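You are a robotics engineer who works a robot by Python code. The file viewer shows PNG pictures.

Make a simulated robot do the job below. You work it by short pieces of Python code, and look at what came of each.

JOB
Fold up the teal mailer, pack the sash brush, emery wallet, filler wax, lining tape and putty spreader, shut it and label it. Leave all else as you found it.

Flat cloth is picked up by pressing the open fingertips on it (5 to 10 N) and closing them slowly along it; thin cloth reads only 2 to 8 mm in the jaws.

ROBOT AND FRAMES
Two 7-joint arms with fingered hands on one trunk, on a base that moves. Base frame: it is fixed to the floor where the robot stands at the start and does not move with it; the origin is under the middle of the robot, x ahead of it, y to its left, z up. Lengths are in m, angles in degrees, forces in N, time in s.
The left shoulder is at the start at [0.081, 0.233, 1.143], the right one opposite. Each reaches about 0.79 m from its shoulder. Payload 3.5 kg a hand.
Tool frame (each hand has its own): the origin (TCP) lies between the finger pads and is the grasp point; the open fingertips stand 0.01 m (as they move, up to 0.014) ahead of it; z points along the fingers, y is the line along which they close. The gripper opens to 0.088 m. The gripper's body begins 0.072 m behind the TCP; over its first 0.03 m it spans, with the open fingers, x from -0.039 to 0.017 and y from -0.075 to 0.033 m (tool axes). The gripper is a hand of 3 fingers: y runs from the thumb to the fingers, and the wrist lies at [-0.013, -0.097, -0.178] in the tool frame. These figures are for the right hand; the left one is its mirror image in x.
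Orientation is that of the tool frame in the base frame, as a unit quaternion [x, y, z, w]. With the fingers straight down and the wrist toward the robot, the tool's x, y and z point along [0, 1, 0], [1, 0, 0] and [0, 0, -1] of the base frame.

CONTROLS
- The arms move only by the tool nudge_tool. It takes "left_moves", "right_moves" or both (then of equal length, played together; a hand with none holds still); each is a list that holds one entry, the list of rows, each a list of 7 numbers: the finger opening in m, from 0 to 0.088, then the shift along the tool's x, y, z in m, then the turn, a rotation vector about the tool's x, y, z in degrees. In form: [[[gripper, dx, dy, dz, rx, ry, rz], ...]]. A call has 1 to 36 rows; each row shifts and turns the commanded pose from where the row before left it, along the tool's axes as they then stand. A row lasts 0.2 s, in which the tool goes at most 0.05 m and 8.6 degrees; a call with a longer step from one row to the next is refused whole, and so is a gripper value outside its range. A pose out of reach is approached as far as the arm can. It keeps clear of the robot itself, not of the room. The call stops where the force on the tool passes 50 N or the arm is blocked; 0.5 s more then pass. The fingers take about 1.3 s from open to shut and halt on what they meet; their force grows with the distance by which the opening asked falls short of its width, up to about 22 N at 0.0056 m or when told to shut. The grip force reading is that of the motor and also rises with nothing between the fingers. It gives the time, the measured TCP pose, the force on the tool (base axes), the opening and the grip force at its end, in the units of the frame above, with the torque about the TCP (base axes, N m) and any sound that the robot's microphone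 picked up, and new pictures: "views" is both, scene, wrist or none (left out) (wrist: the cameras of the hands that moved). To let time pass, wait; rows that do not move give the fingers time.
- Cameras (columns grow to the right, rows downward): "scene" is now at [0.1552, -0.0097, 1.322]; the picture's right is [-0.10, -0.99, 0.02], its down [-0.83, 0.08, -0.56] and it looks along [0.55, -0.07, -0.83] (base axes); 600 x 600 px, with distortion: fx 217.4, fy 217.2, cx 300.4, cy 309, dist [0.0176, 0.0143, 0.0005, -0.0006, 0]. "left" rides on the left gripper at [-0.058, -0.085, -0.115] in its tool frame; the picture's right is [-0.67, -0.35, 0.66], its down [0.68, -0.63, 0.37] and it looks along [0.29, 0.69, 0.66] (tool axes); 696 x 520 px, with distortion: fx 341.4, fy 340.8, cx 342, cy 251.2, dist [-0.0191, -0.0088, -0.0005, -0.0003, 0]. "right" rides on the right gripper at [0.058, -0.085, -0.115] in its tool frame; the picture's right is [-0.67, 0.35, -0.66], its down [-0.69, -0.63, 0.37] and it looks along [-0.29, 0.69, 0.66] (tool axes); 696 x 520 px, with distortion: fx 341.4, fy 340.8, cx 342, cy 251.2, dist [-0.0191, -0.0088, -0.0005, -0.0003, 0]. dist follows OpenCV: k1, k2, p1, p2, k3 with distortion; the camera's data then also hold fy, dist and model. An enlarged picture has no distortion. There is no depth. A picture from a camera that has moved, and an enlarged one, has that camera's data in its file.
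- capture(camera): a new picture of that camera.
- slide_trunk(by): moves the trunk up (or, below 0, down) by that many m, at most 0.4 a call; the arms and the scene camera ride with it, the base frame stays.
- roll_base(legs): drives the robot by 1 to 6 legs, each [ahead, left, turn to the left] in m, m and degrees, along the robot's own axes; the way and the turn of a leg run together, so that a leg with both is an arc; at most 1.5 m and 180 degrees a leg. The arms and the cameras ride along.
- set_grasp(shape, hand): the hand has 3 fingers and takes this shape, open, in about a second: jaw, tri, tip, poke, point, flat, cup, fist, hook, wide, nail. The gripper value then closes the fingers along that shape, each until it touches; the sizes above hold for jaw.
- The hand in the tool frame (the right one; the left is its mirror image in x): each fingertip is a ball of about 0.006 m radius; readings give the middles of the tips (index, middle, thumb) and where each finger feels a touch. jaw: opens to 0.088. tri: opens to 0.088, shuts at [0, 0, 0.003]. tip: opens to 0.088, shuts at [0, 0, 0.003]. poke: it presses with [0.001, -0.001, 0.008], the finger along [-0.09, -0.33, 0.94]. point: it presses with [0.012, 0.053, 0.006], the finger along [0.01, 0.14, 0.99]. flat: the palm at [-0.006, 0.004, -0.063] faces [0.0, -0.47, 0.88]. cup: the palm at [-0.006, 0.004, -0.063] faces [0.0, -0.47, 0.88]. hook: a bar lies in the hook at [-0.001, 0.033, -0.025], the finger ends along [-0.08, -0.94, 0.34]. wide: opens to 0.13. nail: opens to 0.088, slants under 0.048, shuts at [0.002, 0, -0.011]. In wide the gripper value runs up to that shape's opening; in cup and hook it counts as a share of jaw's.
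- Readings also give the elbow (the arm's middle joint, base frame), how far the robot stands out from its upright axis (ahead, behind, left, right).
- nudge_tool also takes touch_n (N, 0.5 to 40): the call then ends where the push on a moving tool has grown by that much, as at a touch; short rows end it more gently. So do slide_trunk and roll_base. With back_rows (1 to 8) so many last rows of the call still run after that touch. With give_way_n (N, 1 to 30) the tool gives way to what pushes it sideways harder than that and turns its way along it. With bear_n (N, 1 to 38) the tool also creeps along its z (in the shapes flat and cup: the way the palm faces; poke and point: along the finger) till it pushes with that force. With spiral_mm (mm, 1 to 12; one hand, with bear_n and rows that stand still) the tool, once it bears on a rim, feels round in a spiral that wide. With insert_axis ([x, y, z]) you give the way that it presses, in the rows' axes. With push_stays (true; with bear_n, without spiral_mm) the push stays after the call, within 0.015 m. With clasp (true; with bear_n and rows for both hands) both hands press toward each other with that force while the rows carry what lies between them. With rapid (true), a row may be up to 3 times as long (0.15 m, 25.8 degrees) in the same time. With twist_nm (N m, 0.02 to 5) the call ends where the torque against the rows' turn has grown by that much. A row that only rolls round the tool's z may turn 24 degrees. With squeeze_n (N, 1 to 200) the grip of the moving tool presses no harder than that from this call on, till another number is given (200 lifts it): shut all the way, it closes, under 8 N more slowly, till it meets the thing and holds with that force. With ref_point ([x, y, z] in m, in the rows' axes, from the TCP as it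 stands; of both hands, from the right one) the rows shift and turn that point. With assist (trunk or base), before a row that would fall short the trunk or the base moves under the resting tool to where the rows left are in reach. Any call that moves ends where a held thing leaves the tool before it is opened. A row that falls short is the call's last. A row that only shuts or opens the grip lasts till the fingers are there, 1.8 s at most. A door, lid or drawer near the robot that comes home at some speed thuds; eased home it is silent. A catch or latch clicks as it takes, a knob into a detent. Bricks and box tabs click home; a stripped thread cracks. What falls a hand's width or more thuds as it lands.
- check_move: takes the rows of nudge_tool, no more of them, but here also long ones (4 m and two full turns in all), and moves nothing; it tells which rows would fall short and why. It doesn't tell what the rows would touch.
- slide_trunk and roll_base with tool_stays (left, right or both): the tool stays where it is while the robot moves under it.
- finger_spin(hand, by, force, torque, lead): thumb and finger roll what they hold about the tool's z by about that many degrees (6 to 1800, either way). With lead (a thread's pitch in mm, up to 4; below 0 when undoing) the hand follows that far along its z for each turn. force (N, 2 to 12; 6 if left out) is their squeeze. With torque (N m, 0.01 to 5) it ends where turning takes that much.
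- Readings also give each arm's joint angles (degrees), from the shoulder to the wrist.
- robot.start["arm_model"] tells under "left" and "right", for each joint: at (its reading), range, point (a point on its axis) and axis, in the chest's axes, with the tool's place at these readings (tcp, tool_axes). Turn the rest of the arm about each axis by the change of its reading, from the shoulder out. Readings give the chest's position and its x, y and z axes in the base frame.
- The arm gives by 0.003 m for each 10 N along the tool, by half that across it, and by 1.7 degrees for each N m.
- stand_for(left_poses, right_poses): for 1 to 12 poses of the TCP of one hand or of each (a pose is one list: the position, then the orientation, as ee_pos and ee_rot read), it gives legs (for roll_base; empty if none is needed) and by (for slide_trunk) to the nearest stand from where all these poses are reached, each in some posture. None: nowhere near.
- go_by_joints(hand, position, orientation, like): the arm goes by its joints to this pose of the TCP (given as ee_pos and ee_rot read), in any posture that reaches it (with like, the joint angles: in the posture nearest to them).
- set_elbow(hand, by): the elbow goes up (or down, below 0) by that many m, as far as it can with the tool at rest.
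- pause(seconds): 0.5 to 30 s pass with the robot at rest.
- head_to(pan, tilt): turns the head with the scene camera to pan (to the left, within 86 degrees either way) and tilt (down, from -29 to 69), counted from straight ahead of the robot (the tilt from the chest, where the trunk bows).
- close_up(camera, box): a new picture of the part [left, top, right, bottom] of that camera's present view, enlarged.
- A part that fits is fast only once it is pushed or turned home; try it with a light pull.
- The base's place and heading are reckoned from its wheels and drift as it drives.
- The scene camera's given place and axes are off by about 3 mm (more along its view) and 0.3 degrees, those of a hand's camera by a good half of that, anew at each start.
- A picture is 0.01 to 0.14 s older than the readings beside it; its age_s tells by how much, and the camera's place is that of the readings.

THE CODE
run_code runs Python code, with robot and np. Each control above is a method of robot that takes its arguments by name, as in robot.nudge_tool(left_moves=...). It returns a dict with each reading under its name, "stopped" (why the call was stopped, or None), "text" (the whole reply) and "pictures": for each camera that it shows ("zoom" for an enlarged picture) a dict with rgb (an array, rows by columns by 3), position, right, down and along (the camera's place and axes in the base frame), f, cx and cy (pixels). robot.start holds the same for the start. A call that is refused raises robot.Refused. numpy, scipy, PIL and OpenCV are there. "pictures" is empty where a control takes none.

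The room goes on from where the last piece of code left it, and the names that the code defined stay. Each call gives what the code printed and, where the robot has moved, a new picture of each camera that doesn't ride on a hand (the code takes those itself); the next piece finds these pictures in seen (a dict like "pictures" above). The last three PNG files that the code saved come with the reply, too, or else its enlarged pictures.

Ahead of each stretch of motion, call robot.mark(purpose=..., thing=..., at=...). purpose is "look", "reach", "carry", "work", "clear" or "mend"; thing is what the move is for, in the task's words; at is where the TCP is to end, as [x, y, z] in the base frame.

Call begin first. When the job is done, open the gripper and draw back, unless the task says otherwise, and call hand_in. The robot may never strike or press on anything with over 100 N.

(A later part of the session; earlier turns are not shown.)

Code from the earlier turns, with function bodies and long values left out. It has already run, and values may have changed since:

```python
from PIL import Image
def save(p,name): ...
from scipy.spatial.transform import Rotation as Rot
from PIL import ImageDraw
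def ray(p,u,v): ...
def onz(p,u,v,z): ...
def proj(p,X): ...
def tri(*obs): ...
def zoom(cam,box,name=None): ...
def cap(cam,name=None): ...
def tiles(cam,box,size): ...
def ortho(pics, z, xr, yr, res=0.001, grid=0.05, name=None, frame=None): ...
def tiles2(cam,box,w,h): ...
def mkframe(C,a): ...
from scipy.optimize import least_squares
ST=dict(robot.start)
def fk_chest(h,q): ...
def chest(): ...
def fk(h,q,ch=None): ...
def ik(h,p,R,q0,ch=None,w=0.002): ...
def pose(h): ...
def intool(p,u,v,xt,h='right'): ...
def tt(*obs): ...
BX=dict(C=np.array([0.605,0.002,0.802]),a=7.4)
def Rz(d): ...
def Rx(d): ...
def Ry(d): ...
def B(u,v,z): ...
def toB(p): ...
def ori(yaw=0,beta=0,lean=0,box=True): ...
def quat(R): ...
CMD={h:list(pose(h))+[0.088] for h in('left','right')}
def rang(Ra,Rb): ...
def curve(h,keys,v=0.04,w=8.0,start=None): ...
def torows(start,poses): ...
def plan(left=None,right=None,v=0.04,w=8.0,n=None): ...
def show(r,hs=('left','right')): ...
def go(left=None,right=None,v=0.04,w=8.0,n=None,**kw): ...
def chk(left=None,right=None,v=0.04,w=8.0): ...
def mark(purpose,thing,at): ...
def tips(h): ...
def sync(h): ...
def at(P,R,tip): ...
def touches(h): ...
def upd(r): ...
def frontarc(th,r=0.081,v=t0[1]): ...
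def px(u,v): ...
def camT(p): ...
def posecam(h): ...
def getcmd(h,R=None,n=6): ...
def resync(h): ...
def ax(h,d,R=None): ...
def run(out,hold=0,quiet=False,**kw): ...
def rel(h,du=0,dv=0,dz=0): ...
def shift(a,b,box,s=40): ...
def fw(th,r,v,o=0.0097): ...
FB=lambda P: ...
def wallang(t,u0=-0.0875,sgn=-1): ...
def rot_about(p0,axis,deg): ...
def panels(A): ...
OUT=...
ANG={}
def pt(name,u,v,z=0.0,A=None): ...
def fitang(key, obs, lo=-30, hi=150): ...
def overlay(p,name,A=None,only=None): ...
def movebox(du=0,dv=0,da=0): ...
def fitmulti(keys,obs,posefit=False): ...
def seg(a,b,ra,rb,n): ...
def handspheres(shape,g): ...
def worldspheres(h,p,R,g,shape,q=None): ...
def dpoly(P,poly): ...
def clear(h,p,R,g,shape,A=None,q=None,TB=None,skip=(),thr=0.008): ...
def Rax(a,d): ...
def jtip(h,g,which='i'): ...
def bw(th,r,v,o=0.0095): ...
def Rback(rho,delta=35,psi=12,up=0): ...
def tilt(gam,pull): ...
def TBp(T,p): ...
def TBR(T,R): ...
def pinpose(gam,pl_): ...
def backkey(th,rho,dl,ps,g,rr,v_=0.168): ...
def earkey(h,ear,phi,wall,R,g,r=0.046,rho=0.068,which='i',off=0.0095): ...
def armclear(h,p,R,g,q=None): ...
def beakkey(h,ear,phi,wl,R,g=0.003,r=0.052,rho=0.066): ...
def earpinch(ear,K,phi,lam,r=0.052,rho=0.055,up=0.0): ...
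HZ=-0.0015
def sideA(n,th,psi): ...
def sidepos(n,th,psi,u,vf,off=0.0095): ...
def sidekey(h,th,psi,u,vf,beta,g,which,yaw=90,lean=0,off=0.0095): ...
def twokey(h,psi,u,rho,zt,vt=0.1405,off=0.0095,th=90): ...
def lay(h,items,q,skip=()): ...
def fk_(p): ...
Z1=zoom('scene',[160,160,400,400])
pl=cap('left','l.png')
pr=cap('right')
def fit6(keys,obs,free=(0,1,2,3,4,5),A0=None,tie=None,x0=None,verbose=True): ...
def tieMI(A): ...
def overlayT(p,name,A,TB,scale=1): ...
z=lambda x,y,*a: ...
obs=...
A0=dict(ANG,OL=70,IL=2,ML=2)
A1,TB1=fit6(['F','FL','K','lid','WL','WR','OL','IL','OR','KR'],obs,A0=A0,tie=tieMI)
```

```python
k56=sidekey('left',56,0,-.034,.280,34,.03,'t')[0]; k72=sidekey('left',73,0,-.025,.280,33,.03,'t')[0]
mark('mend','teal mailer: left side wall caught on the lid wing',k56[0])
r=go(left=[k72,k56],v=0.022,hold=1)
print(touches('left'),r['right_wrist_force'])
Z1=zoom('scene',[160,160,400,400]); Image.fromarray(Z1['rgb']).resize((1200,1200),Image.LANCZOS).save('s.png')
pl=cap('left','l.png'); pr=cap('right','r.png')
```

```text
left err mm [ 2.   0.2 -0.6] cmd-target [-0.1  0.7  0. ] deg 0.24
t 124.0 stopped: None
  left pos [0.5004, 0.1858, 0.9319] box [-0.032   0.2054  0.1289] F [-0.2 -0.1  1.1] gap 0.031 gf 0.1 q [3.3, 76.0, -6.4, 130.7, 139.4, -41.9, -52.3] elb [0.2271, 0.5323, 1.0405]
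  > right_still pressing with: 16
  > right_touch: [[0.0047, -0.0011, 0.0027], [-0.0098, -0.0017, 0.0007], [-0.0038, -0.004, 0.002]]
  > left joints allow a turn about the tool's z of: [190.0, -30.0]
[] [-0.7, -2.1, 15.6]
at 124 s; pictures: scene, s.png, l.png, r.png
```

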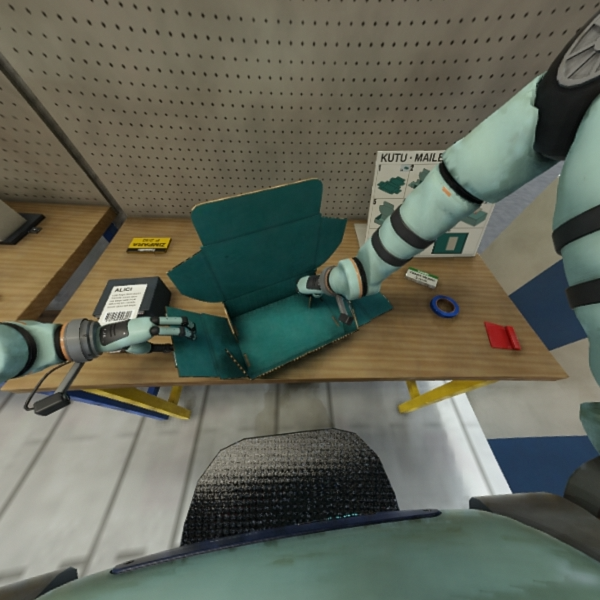

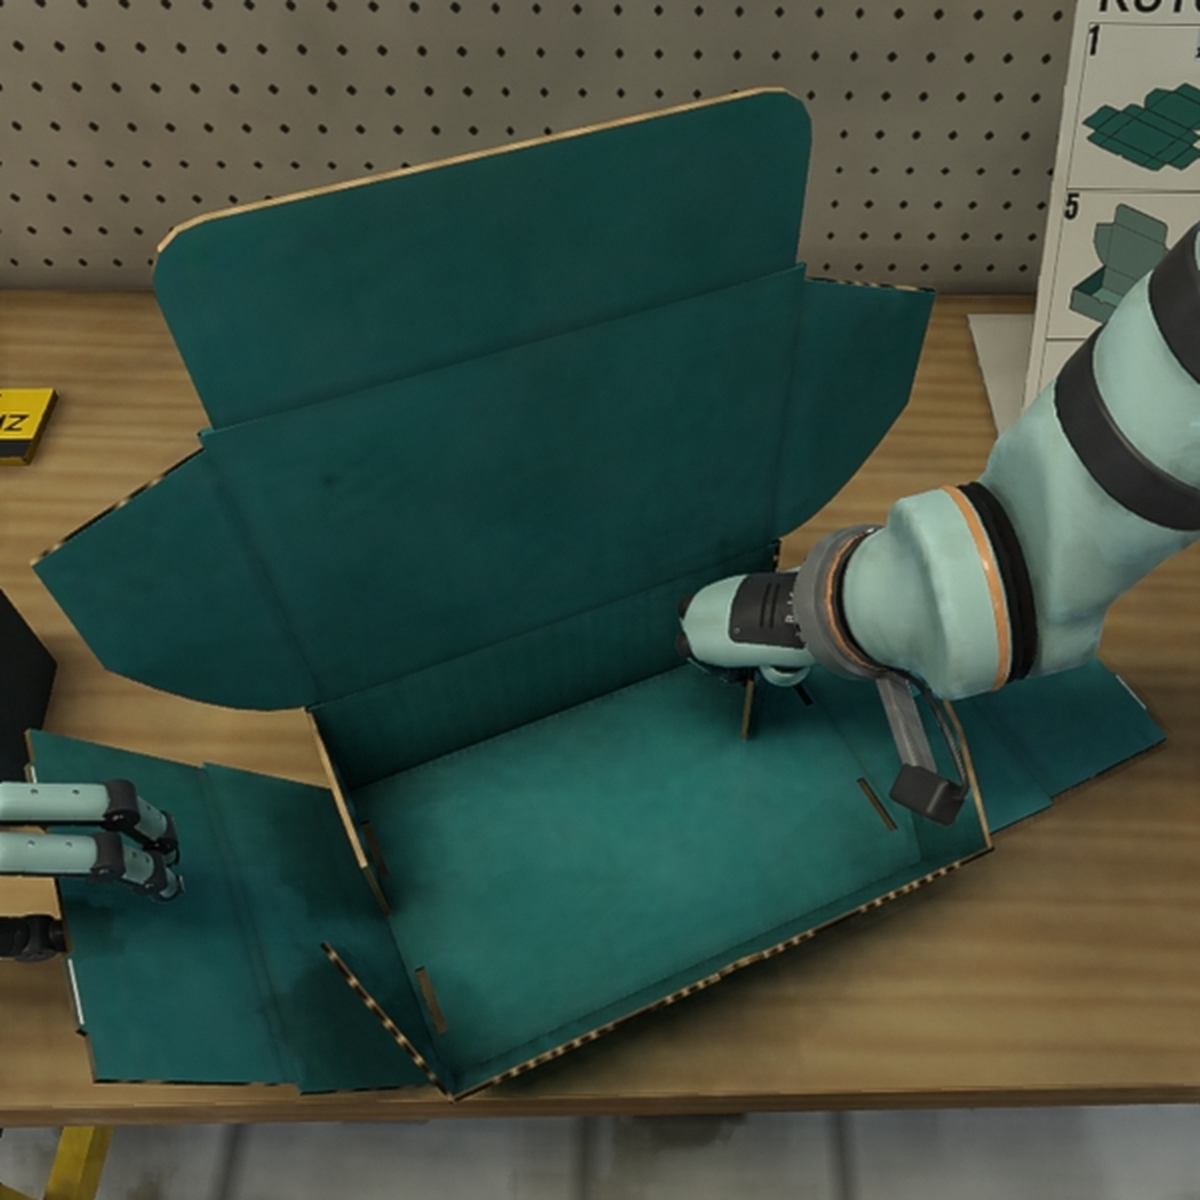

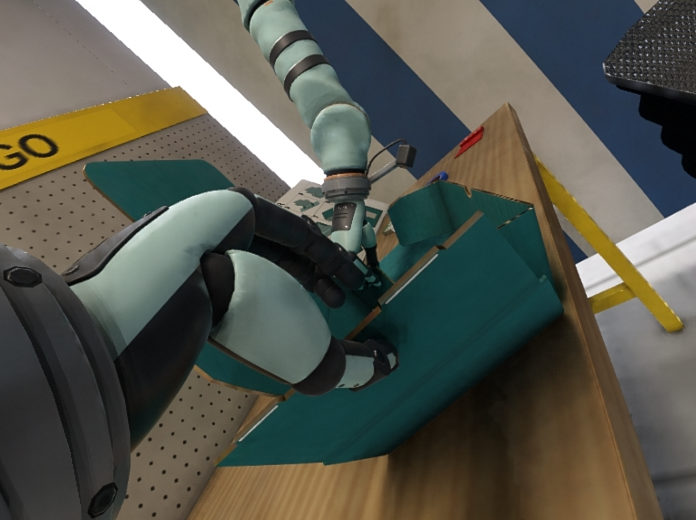

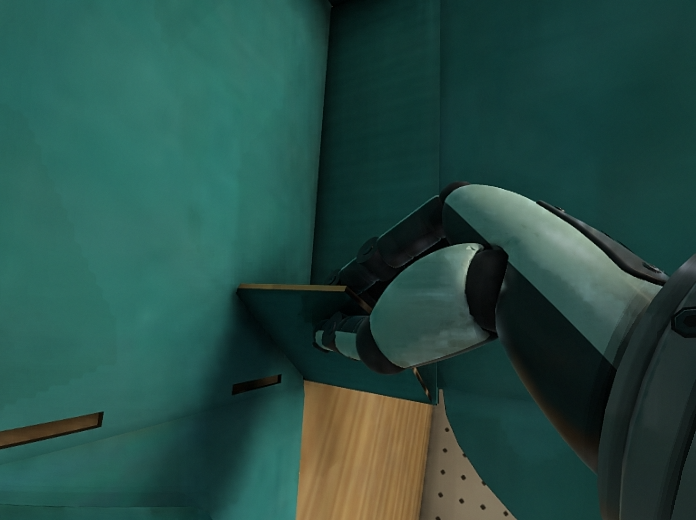

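```python
obs=[z(35,568,'WL',.307,.194),z(106,668,'WL',.243,.194),z(202,434,'lid',.338,.122),z(804,264,'lid',.338,-.122),z(934,292,'WR',.307,-.194),z(908,405,'WR',.243,-.194),
 z(98,1080,'IL',-.081,.299),z(32,731,'IL',.081,.299),z(301,1091,'OL',-.0875,.215),z(205,763,'OL',.0875,.215),z(455,1097,'F',-.168,.13,-.0015),z(992,848,'F',-.168,-.13,-.0015),
 z(1166,738,'IR',-.081,-.299),z(1052,804,'OR',-.0875,-.215),z(745,738,'KR',.0895,-.212),z(894,829,'base',-.064,-.127),z(861,779,'base',-.028,-.127),z(441,1032,'base',-.064,.127),z(420,968,'base',-.028,.127),z(325,945,'FL',-.15,.212,-.0015),z(388,911,'KL',.0895,.212,-.0015),z(364,866,'KL',.15,.212,-.0015),z(308,708,'K',.168,.13,-.0015),z(777,541,'K',.168,-.13,-.0015),
 (pl,484,213,'IL',-.081,.299,-.003),(pl,546,276,'OL',-.0875,.215,-.003),(pl,563,317,'base',-.0875,.1325,-.003),(pl,533,207,'F',-.168,.13,-.0015),(pl,324,464,'OL',.0875,.215,-.003),(pl,217,466,'IL',.081,.299,-.003)]
A0=dict(ANG,OL=50,IL=2,ML=2,KL=90)
A1,TB1=fit6(['F','FL','K','lid','WL','WR','OL','IL','KL','KR'],obs,A0=A0,tie=tieMI)
A1,TB1=fit6(['F','FL','K','lid','WL','WR','OL','IL','KL','KR'],obs,A0=A0,tie=tieMI,free=(0,1,5))
overlayT(Z1,'s.png',A1,TB1,2); overlayT(pl,'l.png',A1,TB1); overlayT(pr,'r.png',A1,TB1)
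for nm,a in dict(ILk=('IL',.081,.299),W1=('WL',.243,.194),W2=('WL',.21,.176),W3=('WL',.186,.157)).items(): print(nm,pt(*a,0,A1))
print(toB(pose('right')[0]),toB(getcmd('right')),rang(pose('right')[1],CMD['right'][1]))
```

```text
{'F': 66.5, 'FL': 71.7, 'K': 91.4, 'lid': 0.3, 'WL': 3.9, 'WR': 1.9, 'OL': 52.3, 'IL': 0.5, 'KL': 88.8, 'KR': 125.7} pose mm/deg [-3.6 -6.2 -0.7  0.4 -0.3  4.1] 
res [[-1.2, -1.0], [0.6, 1.3], [0.4, -0.4], [0.2, 0.5], [1.4, -0.4], [0.3, -0.8], [2.1, -0.8], [0.1, -2.0], [2.4, -1.6], [1.3, -2.2], [-1.3, 0.1], [-0.3, -1.0], [-1.2, 0.6], [0.3, -0.9], [-0.2, 2.0], [0.1, 0.2], [-0.7, -0.5], [1.2, -0.2], [-0.4, -0.4], [-0.8, -1.0], [0.8, 2.7], [-0.5, -1.2], [-0.6, -0.5], [0.7, -0.4], [3.4, -0.9], [2.9, 0.3], [5.4, -3.0], [1.8, -1.5], [-0.0, 2.0], [-2.0, 2.6]]
{'F': 66.3, 'FL': 72.1, 'K': 91.4, 'lid': 0.7, 'WL': 3.3, 'WR': 2.4, 'OL': 52.7, 'IL': 0.4, 'KL': 88.9, 'KR': 126.0} pose mm/deg [-4.1 -6.3  0.   0.   0.   4. ] 
res [[-2.3, -0.6], [-0.1, 1.4], [-0.9, 0.6], [-0.6, 0.3], [1.5, -0.5], [0.6, -0.9], [1.4, -1.6], [0.4, -2.3], [1.9, -2.0], [1.8, -2.3], [-2.1, 0.3], [0.0, -1.2], [0.8, -0.2], [1.5, -1.3], [-0.2, 1.9], [0.7, 0.0], [-0.1, -0.7], [1.1, -0.1], [-0.5, -0.2], [-1.0, -1.3], [1.1, 2.9], [-0.7, -1.2], [-0.8, -0.2], [0.8, -0.7], [2.6, -0.3], [2.4, 0.3], [5.3, -3.3], [1.9, -1.8], [0.2, 2.4], [-1.9, 3.6]]
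ILk [0.081  0.2312 0.1325]
W1 [0.0772 0.1938 0.1537]
W2 [0.0794 0.1758 0.1208]
W3 [0.0814 0.1569 0.0968]
[ 0.0423 -0.094   0.044 ] [ 0.0414 -0.097   0.0379] 0.5915036041178178
at 124 s; pictures: scene, s.png, l.png, r.png
```

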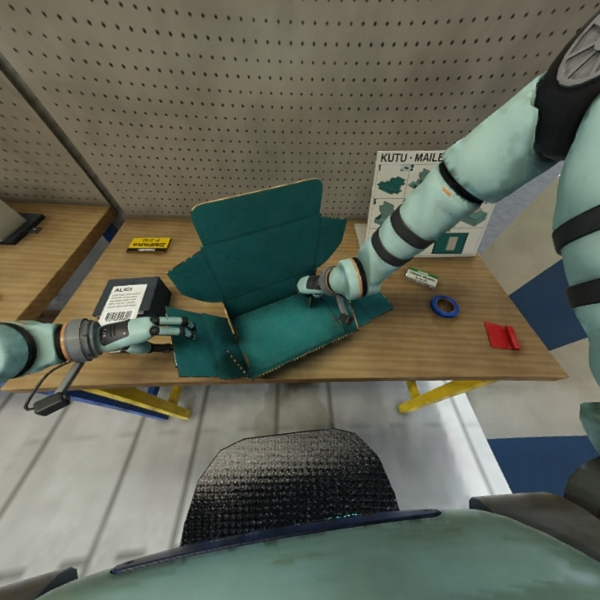

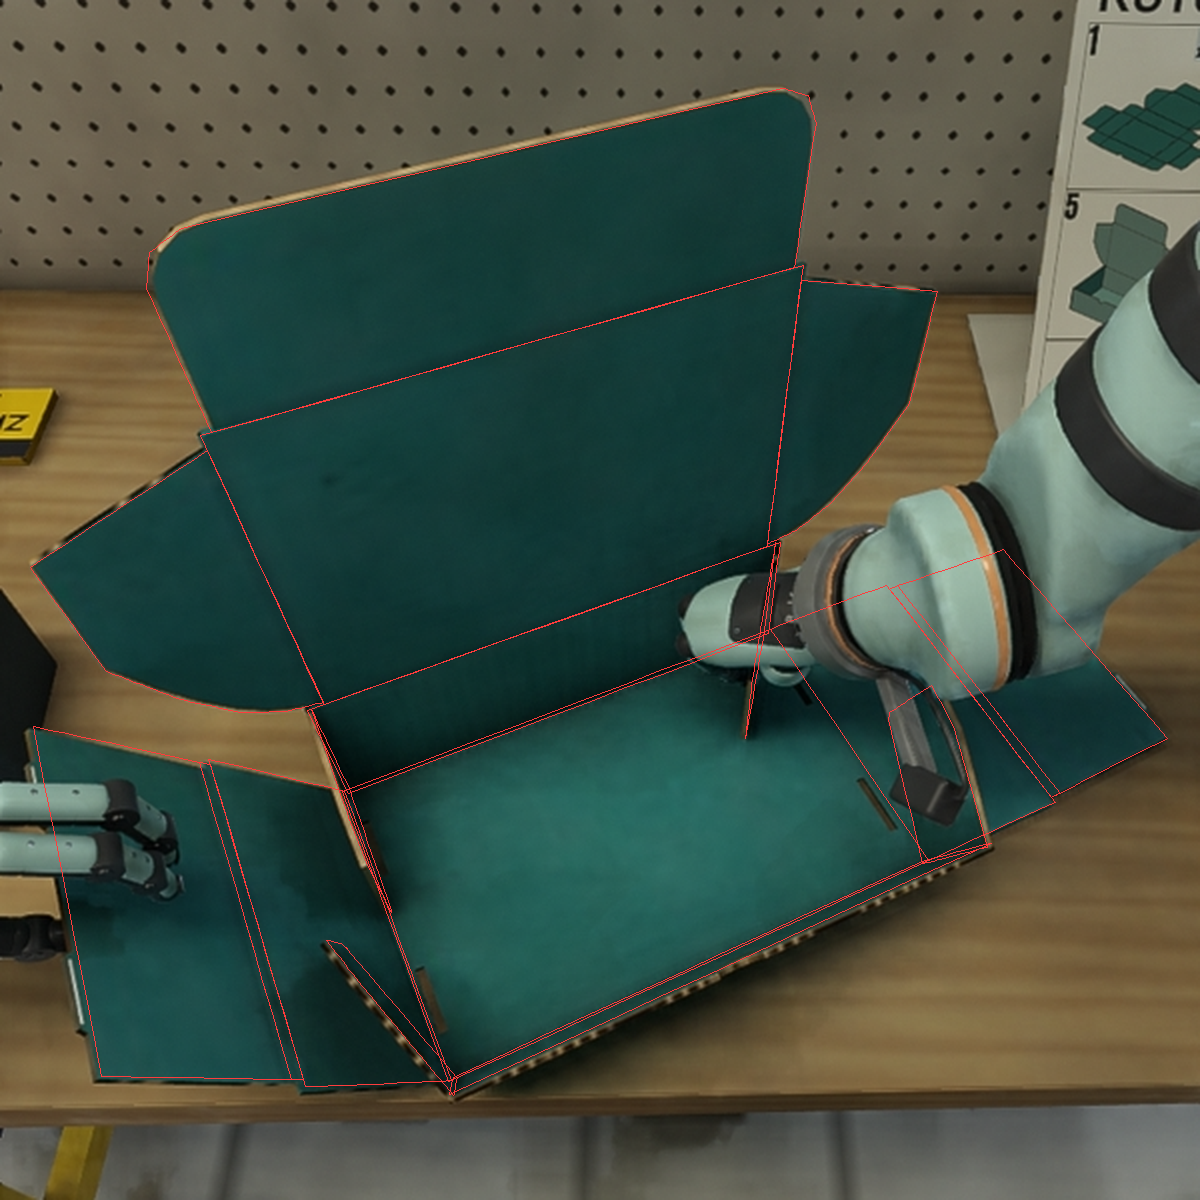

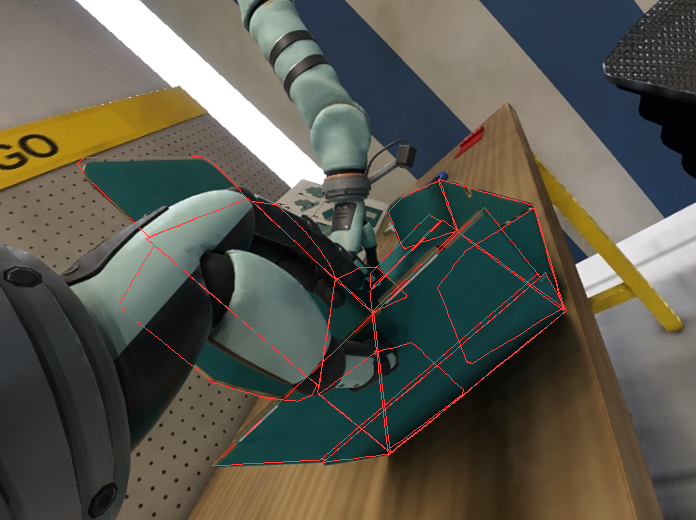

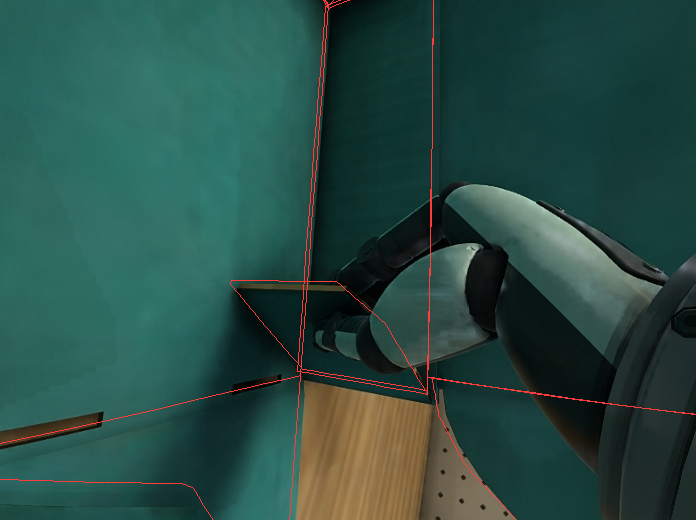

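```python
movebox(-0.0041,-0.0063,4.0); ANG.update({k:float(v) for k,v in A1.items()})
ANG['OL']=52.7
def rotK(p,R,d):
    c=B(0.0875,0,HZ); Q=Rax(Rz(BX['a'])@np.array([0,-1.,0]),d)
    return c+Q@(p-c),Q@R
pR0,RR0=pose('right'); RR0=CMD['right'][1].copy()
print(toB(pR0),toB(rotK(pR0,RR0,-7)[0]))
RAISE2=[sidekey('left',th,0,u,vf,b,g,'t') for th,u,vf,b,g in [(62,-.012,.281,34,.03),(75,.012,.282,33,.03),(87,.022,.283,32,.028)]]
ROLL1=[sidekey('left',90,psi,u,vf,b,g,'t') for psi,u,vf,b,g in[(22,.02,.284,32,.026),(45,.016,.285,32,.02),(62,.012,.28,30,.01)]]+[sidekey('left',90,psi,u,vf,b,g,'f') for psi,u,vf,b,g in[(66,.008,.283,23,.008),(70,.004,.283,16,.045),(76,.002,.283,17,.086)]]
ROLL2=[twokey('left',psi,0,rho,zt,vt) for psi,rho,zt,vt in[(88,.062,.056,.152),(102,.061,.052,.142),(120,.058,.047,.1405),(140,.055,.04,.1405),(160,.052,.034,.1405),(178,.05,.031,.1405)]]
for k,A in RAISE2+ROLL1+ROLL2:
    print(np.round(toB(k[0]),3),round(k[2],3),clear('left',*k,'jaw',A,thr=0.006),armclear('left',*k))
chk(left=[k for k,A in RAISE2+ROLL1]); chk(left=[k for k,A in RAISE2+ROLL1+ROLL2])
```

```text
box {'C': array([ 0.5873, -0.0092,  0.803 ]), 'a': np.float64(20.511609797476417)}
[ 0.0402 -0.0907  0.044 ] [ 0.0461 -0.0907  0.0494]
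[-0.012  0.193  0.139] 0.03 [(-0.2, 'ttip', 'IL'), (5.8, 'tmid', 'IL')] (0.211, 'mtip', 'palm')
[0.012 0.162 0.154] 0.03 [(-0.2, 'ttip', 'IL')] (0.182, 'mtip', 'palm')
[0.022 0.132 0.16 ] 0.028 [(-0.2, 'ttip', 'IL')] (0.155, 'mtip', 'palm')
[0.02 0.1  0.16] 0.026 [(-0.2, 'ttip', 'IL')] (0.126, 'mtip', 'palm')
[0.016 0.078 0.147] 0.02 [(-0.2, 'ttip', 'IL'), (5.5, 'flange', 'WL')] (0.102, 'mtip', 'palm')
[0.012 0.073 0.128] 0.01 [(-0.2, 'ttip', 'IL'), (0.9, 'mtip', 'IL'), (1.0, 'itip', 'IL')] (0.095, 'mtip', 'palm')
[0.006 0.088 0.117] 0.008 [(-0.5, 'mtip', 'IL'), (0.5, 'itip', 'IL'), (1.7, 'ttip', 'IL')] (0.108, 'mmid', 'palm')
[0.002 0.102 0.11 ] 0.045 [(-0.5, 'mtip', 'IL'), (0.5, 'itip', 'IL'), (5.3, 'ttip', 'IL')] (0.107, 'mtip', 'palm')
[0.    0.118 0.097] 0.086 [(-0.5, 'mtip', 'IL'), (0.5, 'itip', 'IL')] (0.104, 'mtip', 'palm')
[-0.002  0.109  0.079] 0.081 [(-0.3, 'mtip', 'IL'), (0.3, 'itip', 'IL')] (0.101, 'mtip', 'palm')
[-0.002  0.105  0.069] 0.067 [(-0.2, 'mtip', 'IL'), (0.2, 'itip', 'IL'), (0.5, 'ttip', 'OL'), (4.5, 'tmid', 'OL'), (4.7, 'ttip', 'KL')] (0.104, 'mtip', 'iprox')
[-0.002  0.107  0.057] 0.056 [(-1.0, 'ttip', 'OL'), (0.0, 'itip', 'IL'), (-0.0, 'mtip', 'IL'), (2.7, 'tmid', 'OL'), (3.6, 'ttip', 'KL'), (5.5, 'tmid', 'ML')] (0.109, 'mmid', 'palm')
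[-0.002  0.113  0.046] 0.042 [(-0.8, 'ttip', 'OL'), (-0.1, 'itip', 'IL'), (0.1, 'mtip', 'IL'), (3.3, 'tmid', 'OL'), (3.8, 'ttip', 'KL')] (0.117, 'mmid', 'palm')
[-0.002  0.121  0.038] 0.026 [(-0.5, 'ttip', 'OL'), (-0.3, 'itip', 'IL'), (0.3, 'mtip', 'IL'), (4.2, 'ttip', 'KL'), (5.3, 'tmid', 'OL')] (0.128, 'mprox', 'palm')
[-0.002  0.129  0.035] 0.01 [(-0.5, 'itip', 'IL'), (-0.2, 'ttip', 'OL'), (0.5, 'mtip', 'IL'), (4.5, 'ttip', 'KL'), (5.7, 'imid', 'IL'), (5.7, 'mtip', 'KL')] (0.135, 'mprox', 'palm')
11 rows: every row is in reach
left fingertips at the last pose, as now bent (base frame): [[0.549, 0.08, 0.903], [0.562, 0.085, 0.903], [0.539, 0.12, 0.891]]
16 rows: every row is in reach
left fingertips at the last pose, as now bent (base frame): [[0.543, 0.09, 0.835], [0.556, 0.095, 0.835], [0.532, 0.132, 0.835]]
at 124 s; pictures: scene
```

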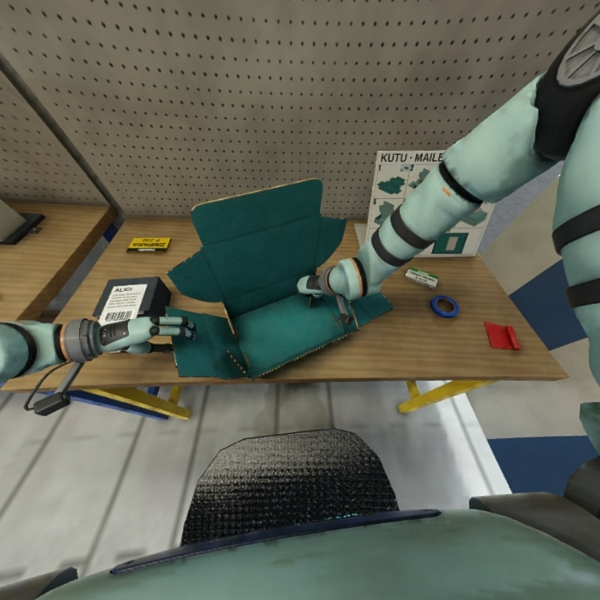

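```python
resync('right')
k=rotK(pR0,RR0,-7)
mark('mend','teal mailer: lean the lid back to clear its wing',k[0])
r=go(right=[(k[0],k[1],0.0)],n=2,hold=1,bear_n=5,insert_axis=ax('right',[0,0,-1]),push_stays=True)
Z1=zoom('scene',[160,160,400,400]); A=dict(ANG,K=84.4); overlayT(Z1,'s.png',A,np.eye(4),2)
overlayT(cap('right'),'r.png',A,np.eye(4))
```

```text
right err mm [ 0.2  1.7 -1.9] cmd-target [-0.9  0.7 -3.8] deg 0.46
t 125.1 stopped: None
  right pos [0.6618, -0.0764, 0.8505] box [ 0.0462 -0.089   0.0475] F [-0.7 -1.   4.3] gap 0.0 gf 21.5 q [129.4, 32.5, -145.8, 108.3, -8.1, -16.6, 122.0] elb [0.4903, -0.242, 1.2807]
  > left_touch: [-, -, [0.0002, -0.0163, 0.0032]]
  > right_still pressing with: 5
  > right_touch: [[0.0052, -0.0019, 0.0035], [-0.0121, -0.0009, 0.0027], [-0.0028, -0.004, 0.0022]]
  > right joints allow a turn about the tool's z of: [90.0, -170.0]
at 125 s; pictures: scene, s.png, r.png
```

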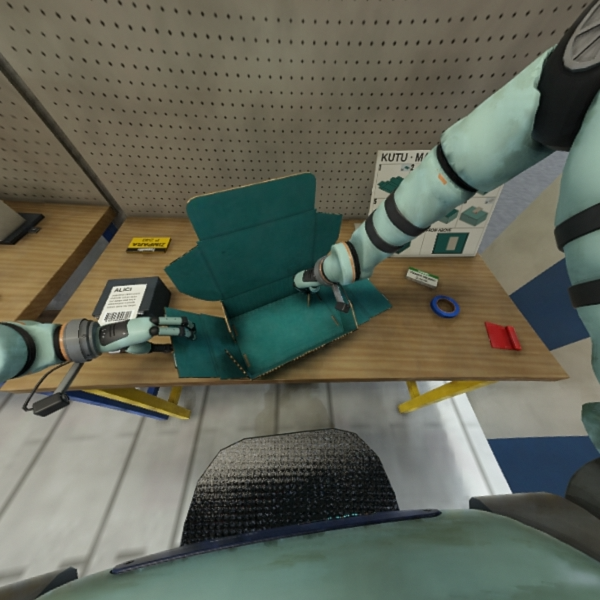

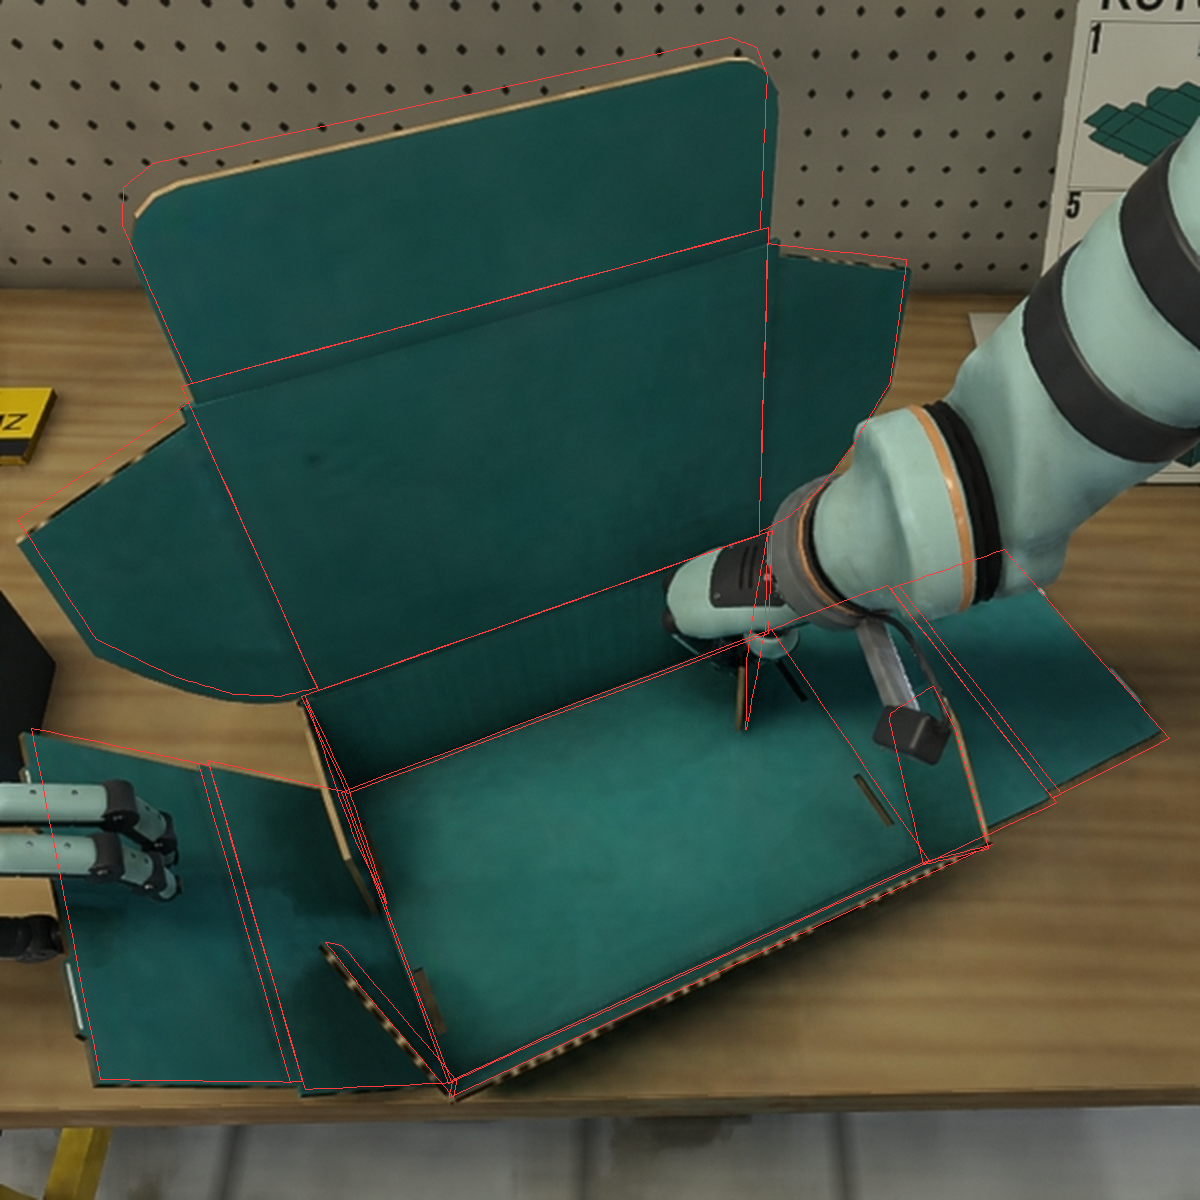

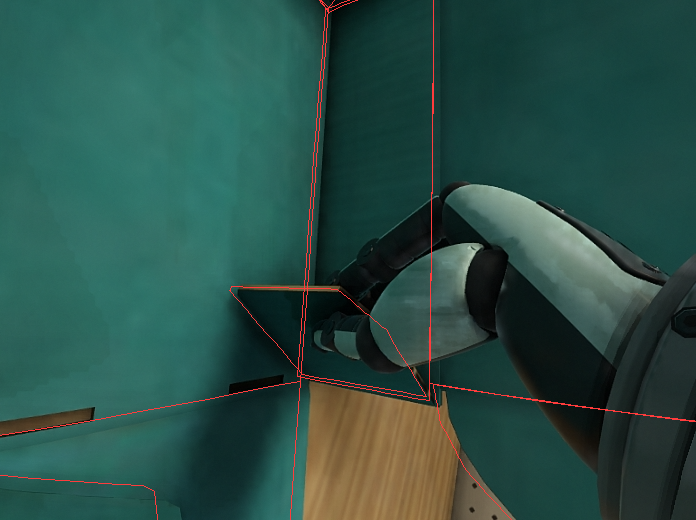

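```python
obs=[z(20,544,'WL',.307,.194),z(95,653,'WL',.243,.194),z(183,408,'lid',.338,.122),z(779,240,'lid',.338,-.122),z(910,269,'WR',.307,-.194),
 z(94,1083,'IL',-.081,.299),z(25,733,'IL',.081,.299),z(301,1093,'OL',-.0875,.215),z(200,765,'OL',.0875,.215),z(455,1098,'F',-.168,.13,-.0015),z(989,845,'F',-.168,-.13,-.0015),
 z(1161,731,'IR',-.081,-.299),z(739,729,'KR',.0895,-.212),z(891,824,'base',-.064,-.127),z(857,774,'base',-.028,-.127),z(441,1032,'base',-.064,.127),z(420,969,'base',-.028,.127),z(324,947,'FL',-.15,.212,-.0015),z(375,911,'KL',.0895,.212,-.0015),z(346,859,'KL',.15,.212,-.0015),z(302,700,'K',.168,.13,-.0015)]
A1,TB1=fit6(['K','OL','KL'],obs,A0=ANG,tie=tieMI,free=(0,1,5))
ANG.update({k:float(v) for k,v in A1.items()}); movebox(TB1[0,3],TB1[1,3],np.degrees(np.arctan2(TB1[1,0],TB1[0,0])))
w1=pt('WL',.243,.194); print('W1',w1, pt('WL',.186,.157))
if w1[0]>0.085:
    RAISE2=[sidekey('left',th,0,u,vf,b,g,'t') for th,u,vf,b,g in [(62,-.012,.281,34,.03),(75,.010,.282,33,.03),(86,.018,.283,32,.028)]]
    mark('work','teal mailer: left side wall',RAISE2[-1][0][0])
    r=go(left=[k for k,A in RAISE2],v=0.02,touch_n=4.5)
    ANG.update(RAISE2[-1][1])
    Z1=zoom('scene',[160,160,400,400]); overlayT(Z1,'s.png',ANG,np.eye(4),2); pl=cap('left'); overlayT(pl,'l.png',ANG,np.eye(4))
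```

```text
{'K': 87.7, 'OL': 51.6, 'KL': 85.7} pose mm/deg [2.2 0.7 0.  0.  0.  0.7] 
res [[-1.6, -0.6], [0.1, 1.2], [-0.1, 0.1], [-1.0, -0.1], [1.5, -0.2], [0.7, 0.9], [-1.0, 0.8], [0.9, -1.1], [0.9, -1.2], [-1.7, -0.0], [0.4, -2.4], [0.9, -0.2], [1.2, 2.8], [0.9, 0.3], [0.3, -0.2], [0.8, -0.0], [-1.2, -0.5], [-1.2, -1.6], [0.8, 2.5], [-0.6, -1.6], [-1.5, 0.4]]
box {'C': array([ 0.5891, -0.0078,  0.803 ]), 'a': np.float64(21.16970234227881)}
W1 [0.0872 0.1938 0.1541] [0.0877 0.1569 0.097 ]
  left err mm [1.5 0.1 0.1] cmd-target [ 0.1  0.3 -0.6] deg 0.16
t 130.1 stopped: None
  left pos [0.5585, 0.1252, 0.9632] box [0.0195 0.1351 0.1602] F [-0.   1.3  1.5] gap 0.0282 gf 0.1 q [36.9, 78.2, -33.5, 130.3, 113.6, -28.1, -23.6] elb [0.3237, 0.5164, 1.0698]
  > left_touch: [-, -, [-0.0001, -0.0158, 0.005]]
  > right_still pressing with: 5
  > right_touch: [[0.0046, -0.0012, 0.0044], [-0.0127, -0.0015, 0.0034], [-0.0028, -0.0039, 0.0019]]
  > left joints allow a turn about the tool's z of: [250.0, 0.0]
at 130 s; pictures: scene, s.png, l.png
```

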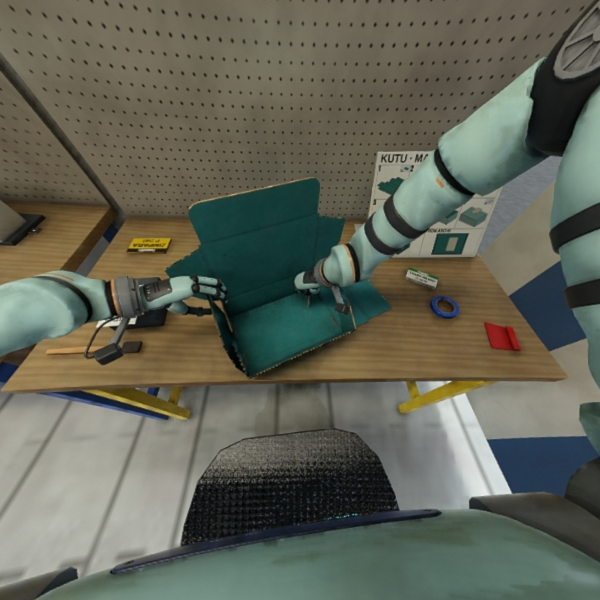

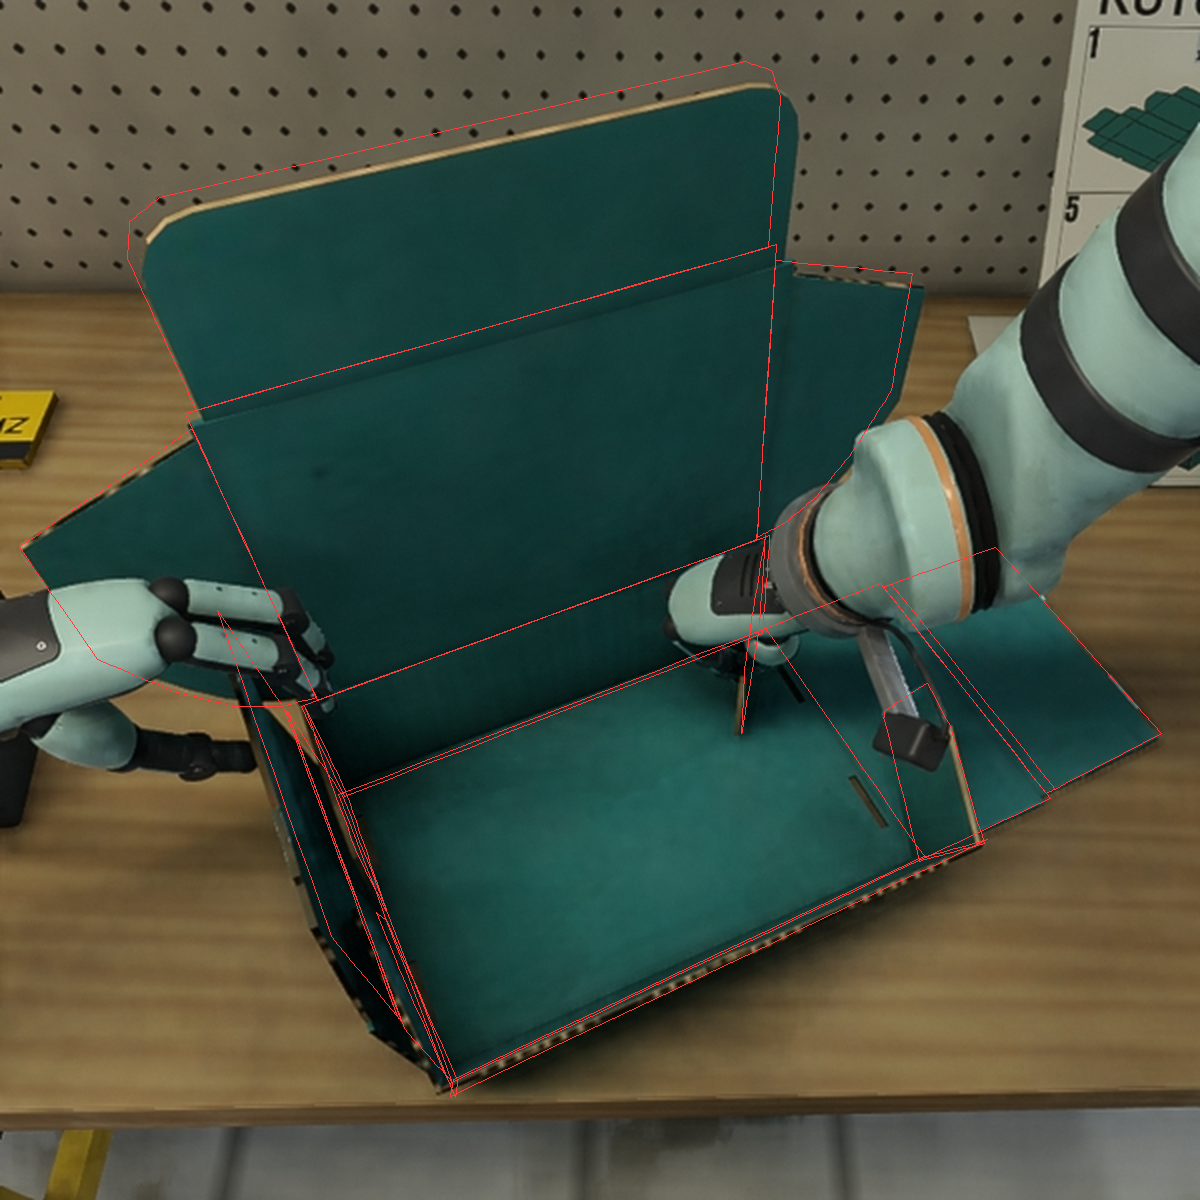

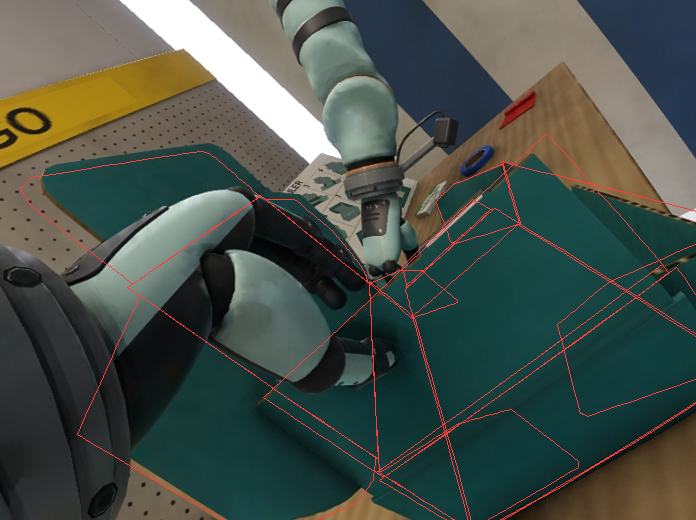

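```python
Z2=zoom('scene',[190,280,290,380]); Image.fromarray(Z2['rgb']).resize((1200,1200),Image.LANCZOS).save('s.png'); pl=cap('left','l.png'); pr=cap('right','r.png')
```

```text
at 130 s; pictures: s.png, l.png, r.png
```

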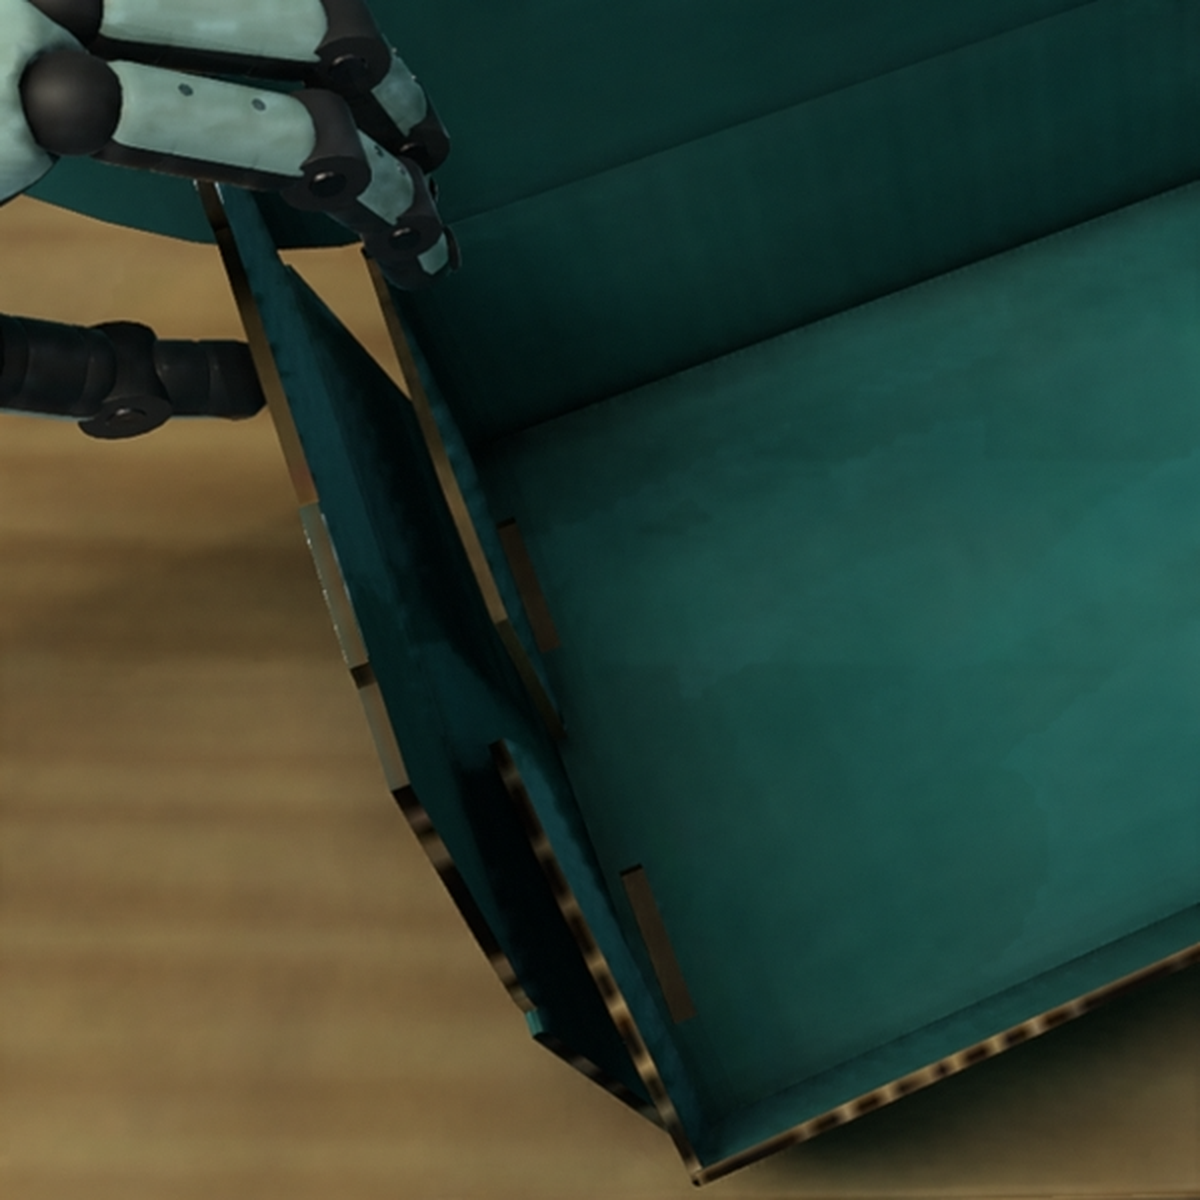

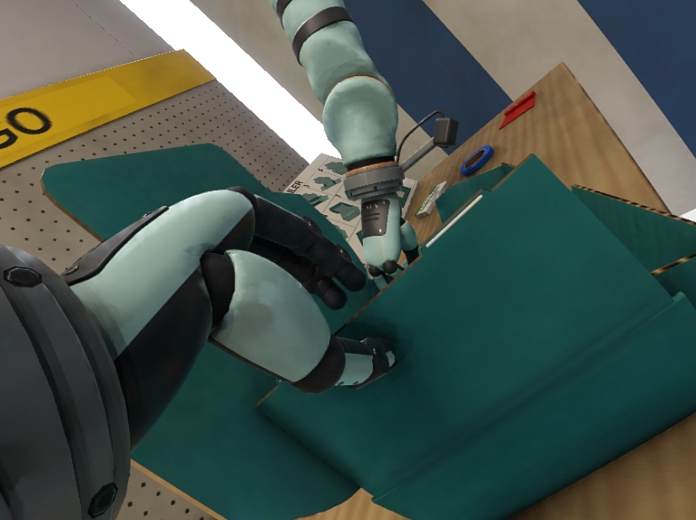

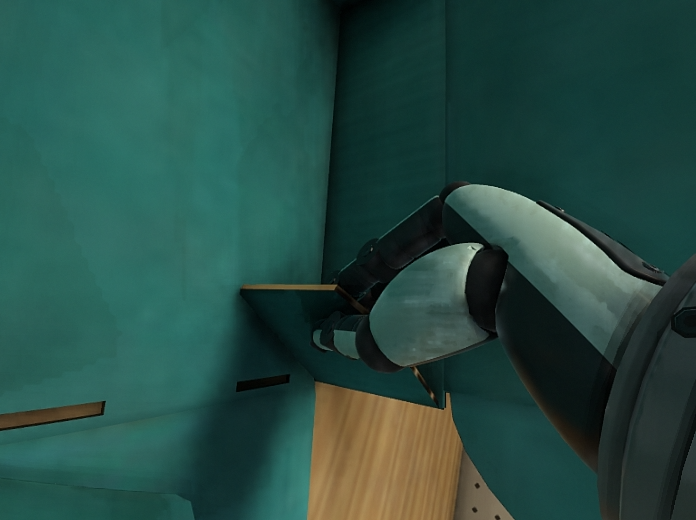

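```python
z2=lambda x,y,*a:(Z2,x/2,y/2)+a
obs=[z(21,549,'WL',.307,.194),z(189,428,'lid',.338,.122),z(794,264,'lid',.338,-.122),z(923,289,'WR',.307,-.194),z(981,844,'F',-.168,-.13,-.0015),z(1161,733,'IR',-.081,-.299),z(885,826,'base',-.064,-.127),z(852,776,'base',-.028,-.127),z(739,735,'KR',.0895,-.212,-.0015),
 z2(399,790,'IL',-.081,.299,-.0015),z2(538,1035,'OL',-.0875,.215,-.0015),z2(288,266,'OL',.0875,.215,0),z2(700,1180,'F',-.168,.13,-.0015),z2(496,745,'FL',-.15,.212,-.0015),z2(505,619,'KL',.15,.212,-.0015),z2(560,735,'KL',.0895,.212,-.0015),z2(370,252,'K',.168,.13,-.0015),
 z2(631,870,'base',-.028,.127),z2(684,1020,'base',-.064,.127),z2(506,521,'base',.064,.127),
 (pl,534,154,'IL',-.081,.299,-.003),(pl,258,406,'IL',.081,.299,-.003),(pl,682,292,'OL',-.0875,.215,-.003),(pl,372,501,'OL',.0875,.215,-.003),(pl,573,187,'FL',-.15,.212,-.003)]
A1,TB1=fit6(['F','FL','K','lid','WL','OL','IL','KL'],obs,A0=ANG,tie=tieMI)
A1,TB1=fit6(['F','FL','K','lid','WL','OL','IL','KL'],obs,A0=ANG,tie=tieMI,free=(0,1,5))
overlayT(Z2,'s.png',A1,TB1,2); overlayT(pl,'l.png',A1,TB1)
print(toB(pose('right')[0]),pt('FL',-.15,.212,0,A1),pt('FL',-.162,.187,0,A1))
```

```text
{'F': 63.6, 'FL': 85.1, 'K': 91.5, 'lid': 0.9, 'WL': -0.7, 'OL': 81.3, 'IL': 5.2, 'KL': 89.6} pose mm/deg [ 3.9  1.4  0.8  0.1  0.3 -0.9] 
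res [[-1.0, 0.2], [0.7, 0.4], [-0.8, -1.0], [2.1, -0.3], [1.5, 1.5], [-1.4, 1.0], [0.8, -0.8], [0.2, -1.3], [0.2, 1.6], [1.1, -2.3], [0.6, -2.4], [1.4, -1.2], [0.8, 2.0], [-0.1, 1.7], [-0.9, -0.5], [1.6, 2.1], [-1.0, -0.7], [-0.1, -0.7], [0.4, -0.2], [-0.5, -0.1], [0.4, -2.2], [-1.9, 1.6], [2.6, -0.8], [0.3, 1.9], [-6.2, 77.1]]
{'F': 63.9, 'FL': 85.0, 'K': 91.4, 'lid': 0.6, 'WL': -0.8, 'OL': 81.6, 'IL': 5.0, 'KL': 89.5} pose mm/deg [ 4.4  1.3  0.   0.   0.  -0.9] 
res [[-0.9, 0.2], [0.7, 0.5], [-1.0, -1.0], [1.9, -0.3], [1.0, 1.7], [-1.9, 1.3], [0.5, -0.7], [-0.0, -1.3], [0.1, 1.5], [1.7, -1.5], [1.3, -2.3], [2.1, -1.3], [0.9, 1.9], [-0.1, 1.9], [-0.9, -0.4], [1.6, 1.9], [-0.9, -0.7], [0.0, -0.8], [0.5, -0.4], [-0.4, -0.4], [1.6, -1.5], [-1.2, 1.4], [2.9, 0.2], [0.5, 1.5], [-5.7, 78.9]]
[ 0.0404 -0.0913  0.0454] [-0.0415  0.1356  0.0906] [-0.0692  0.1335  0.0904]
at 130 s; pictures: s.png, l.png
```

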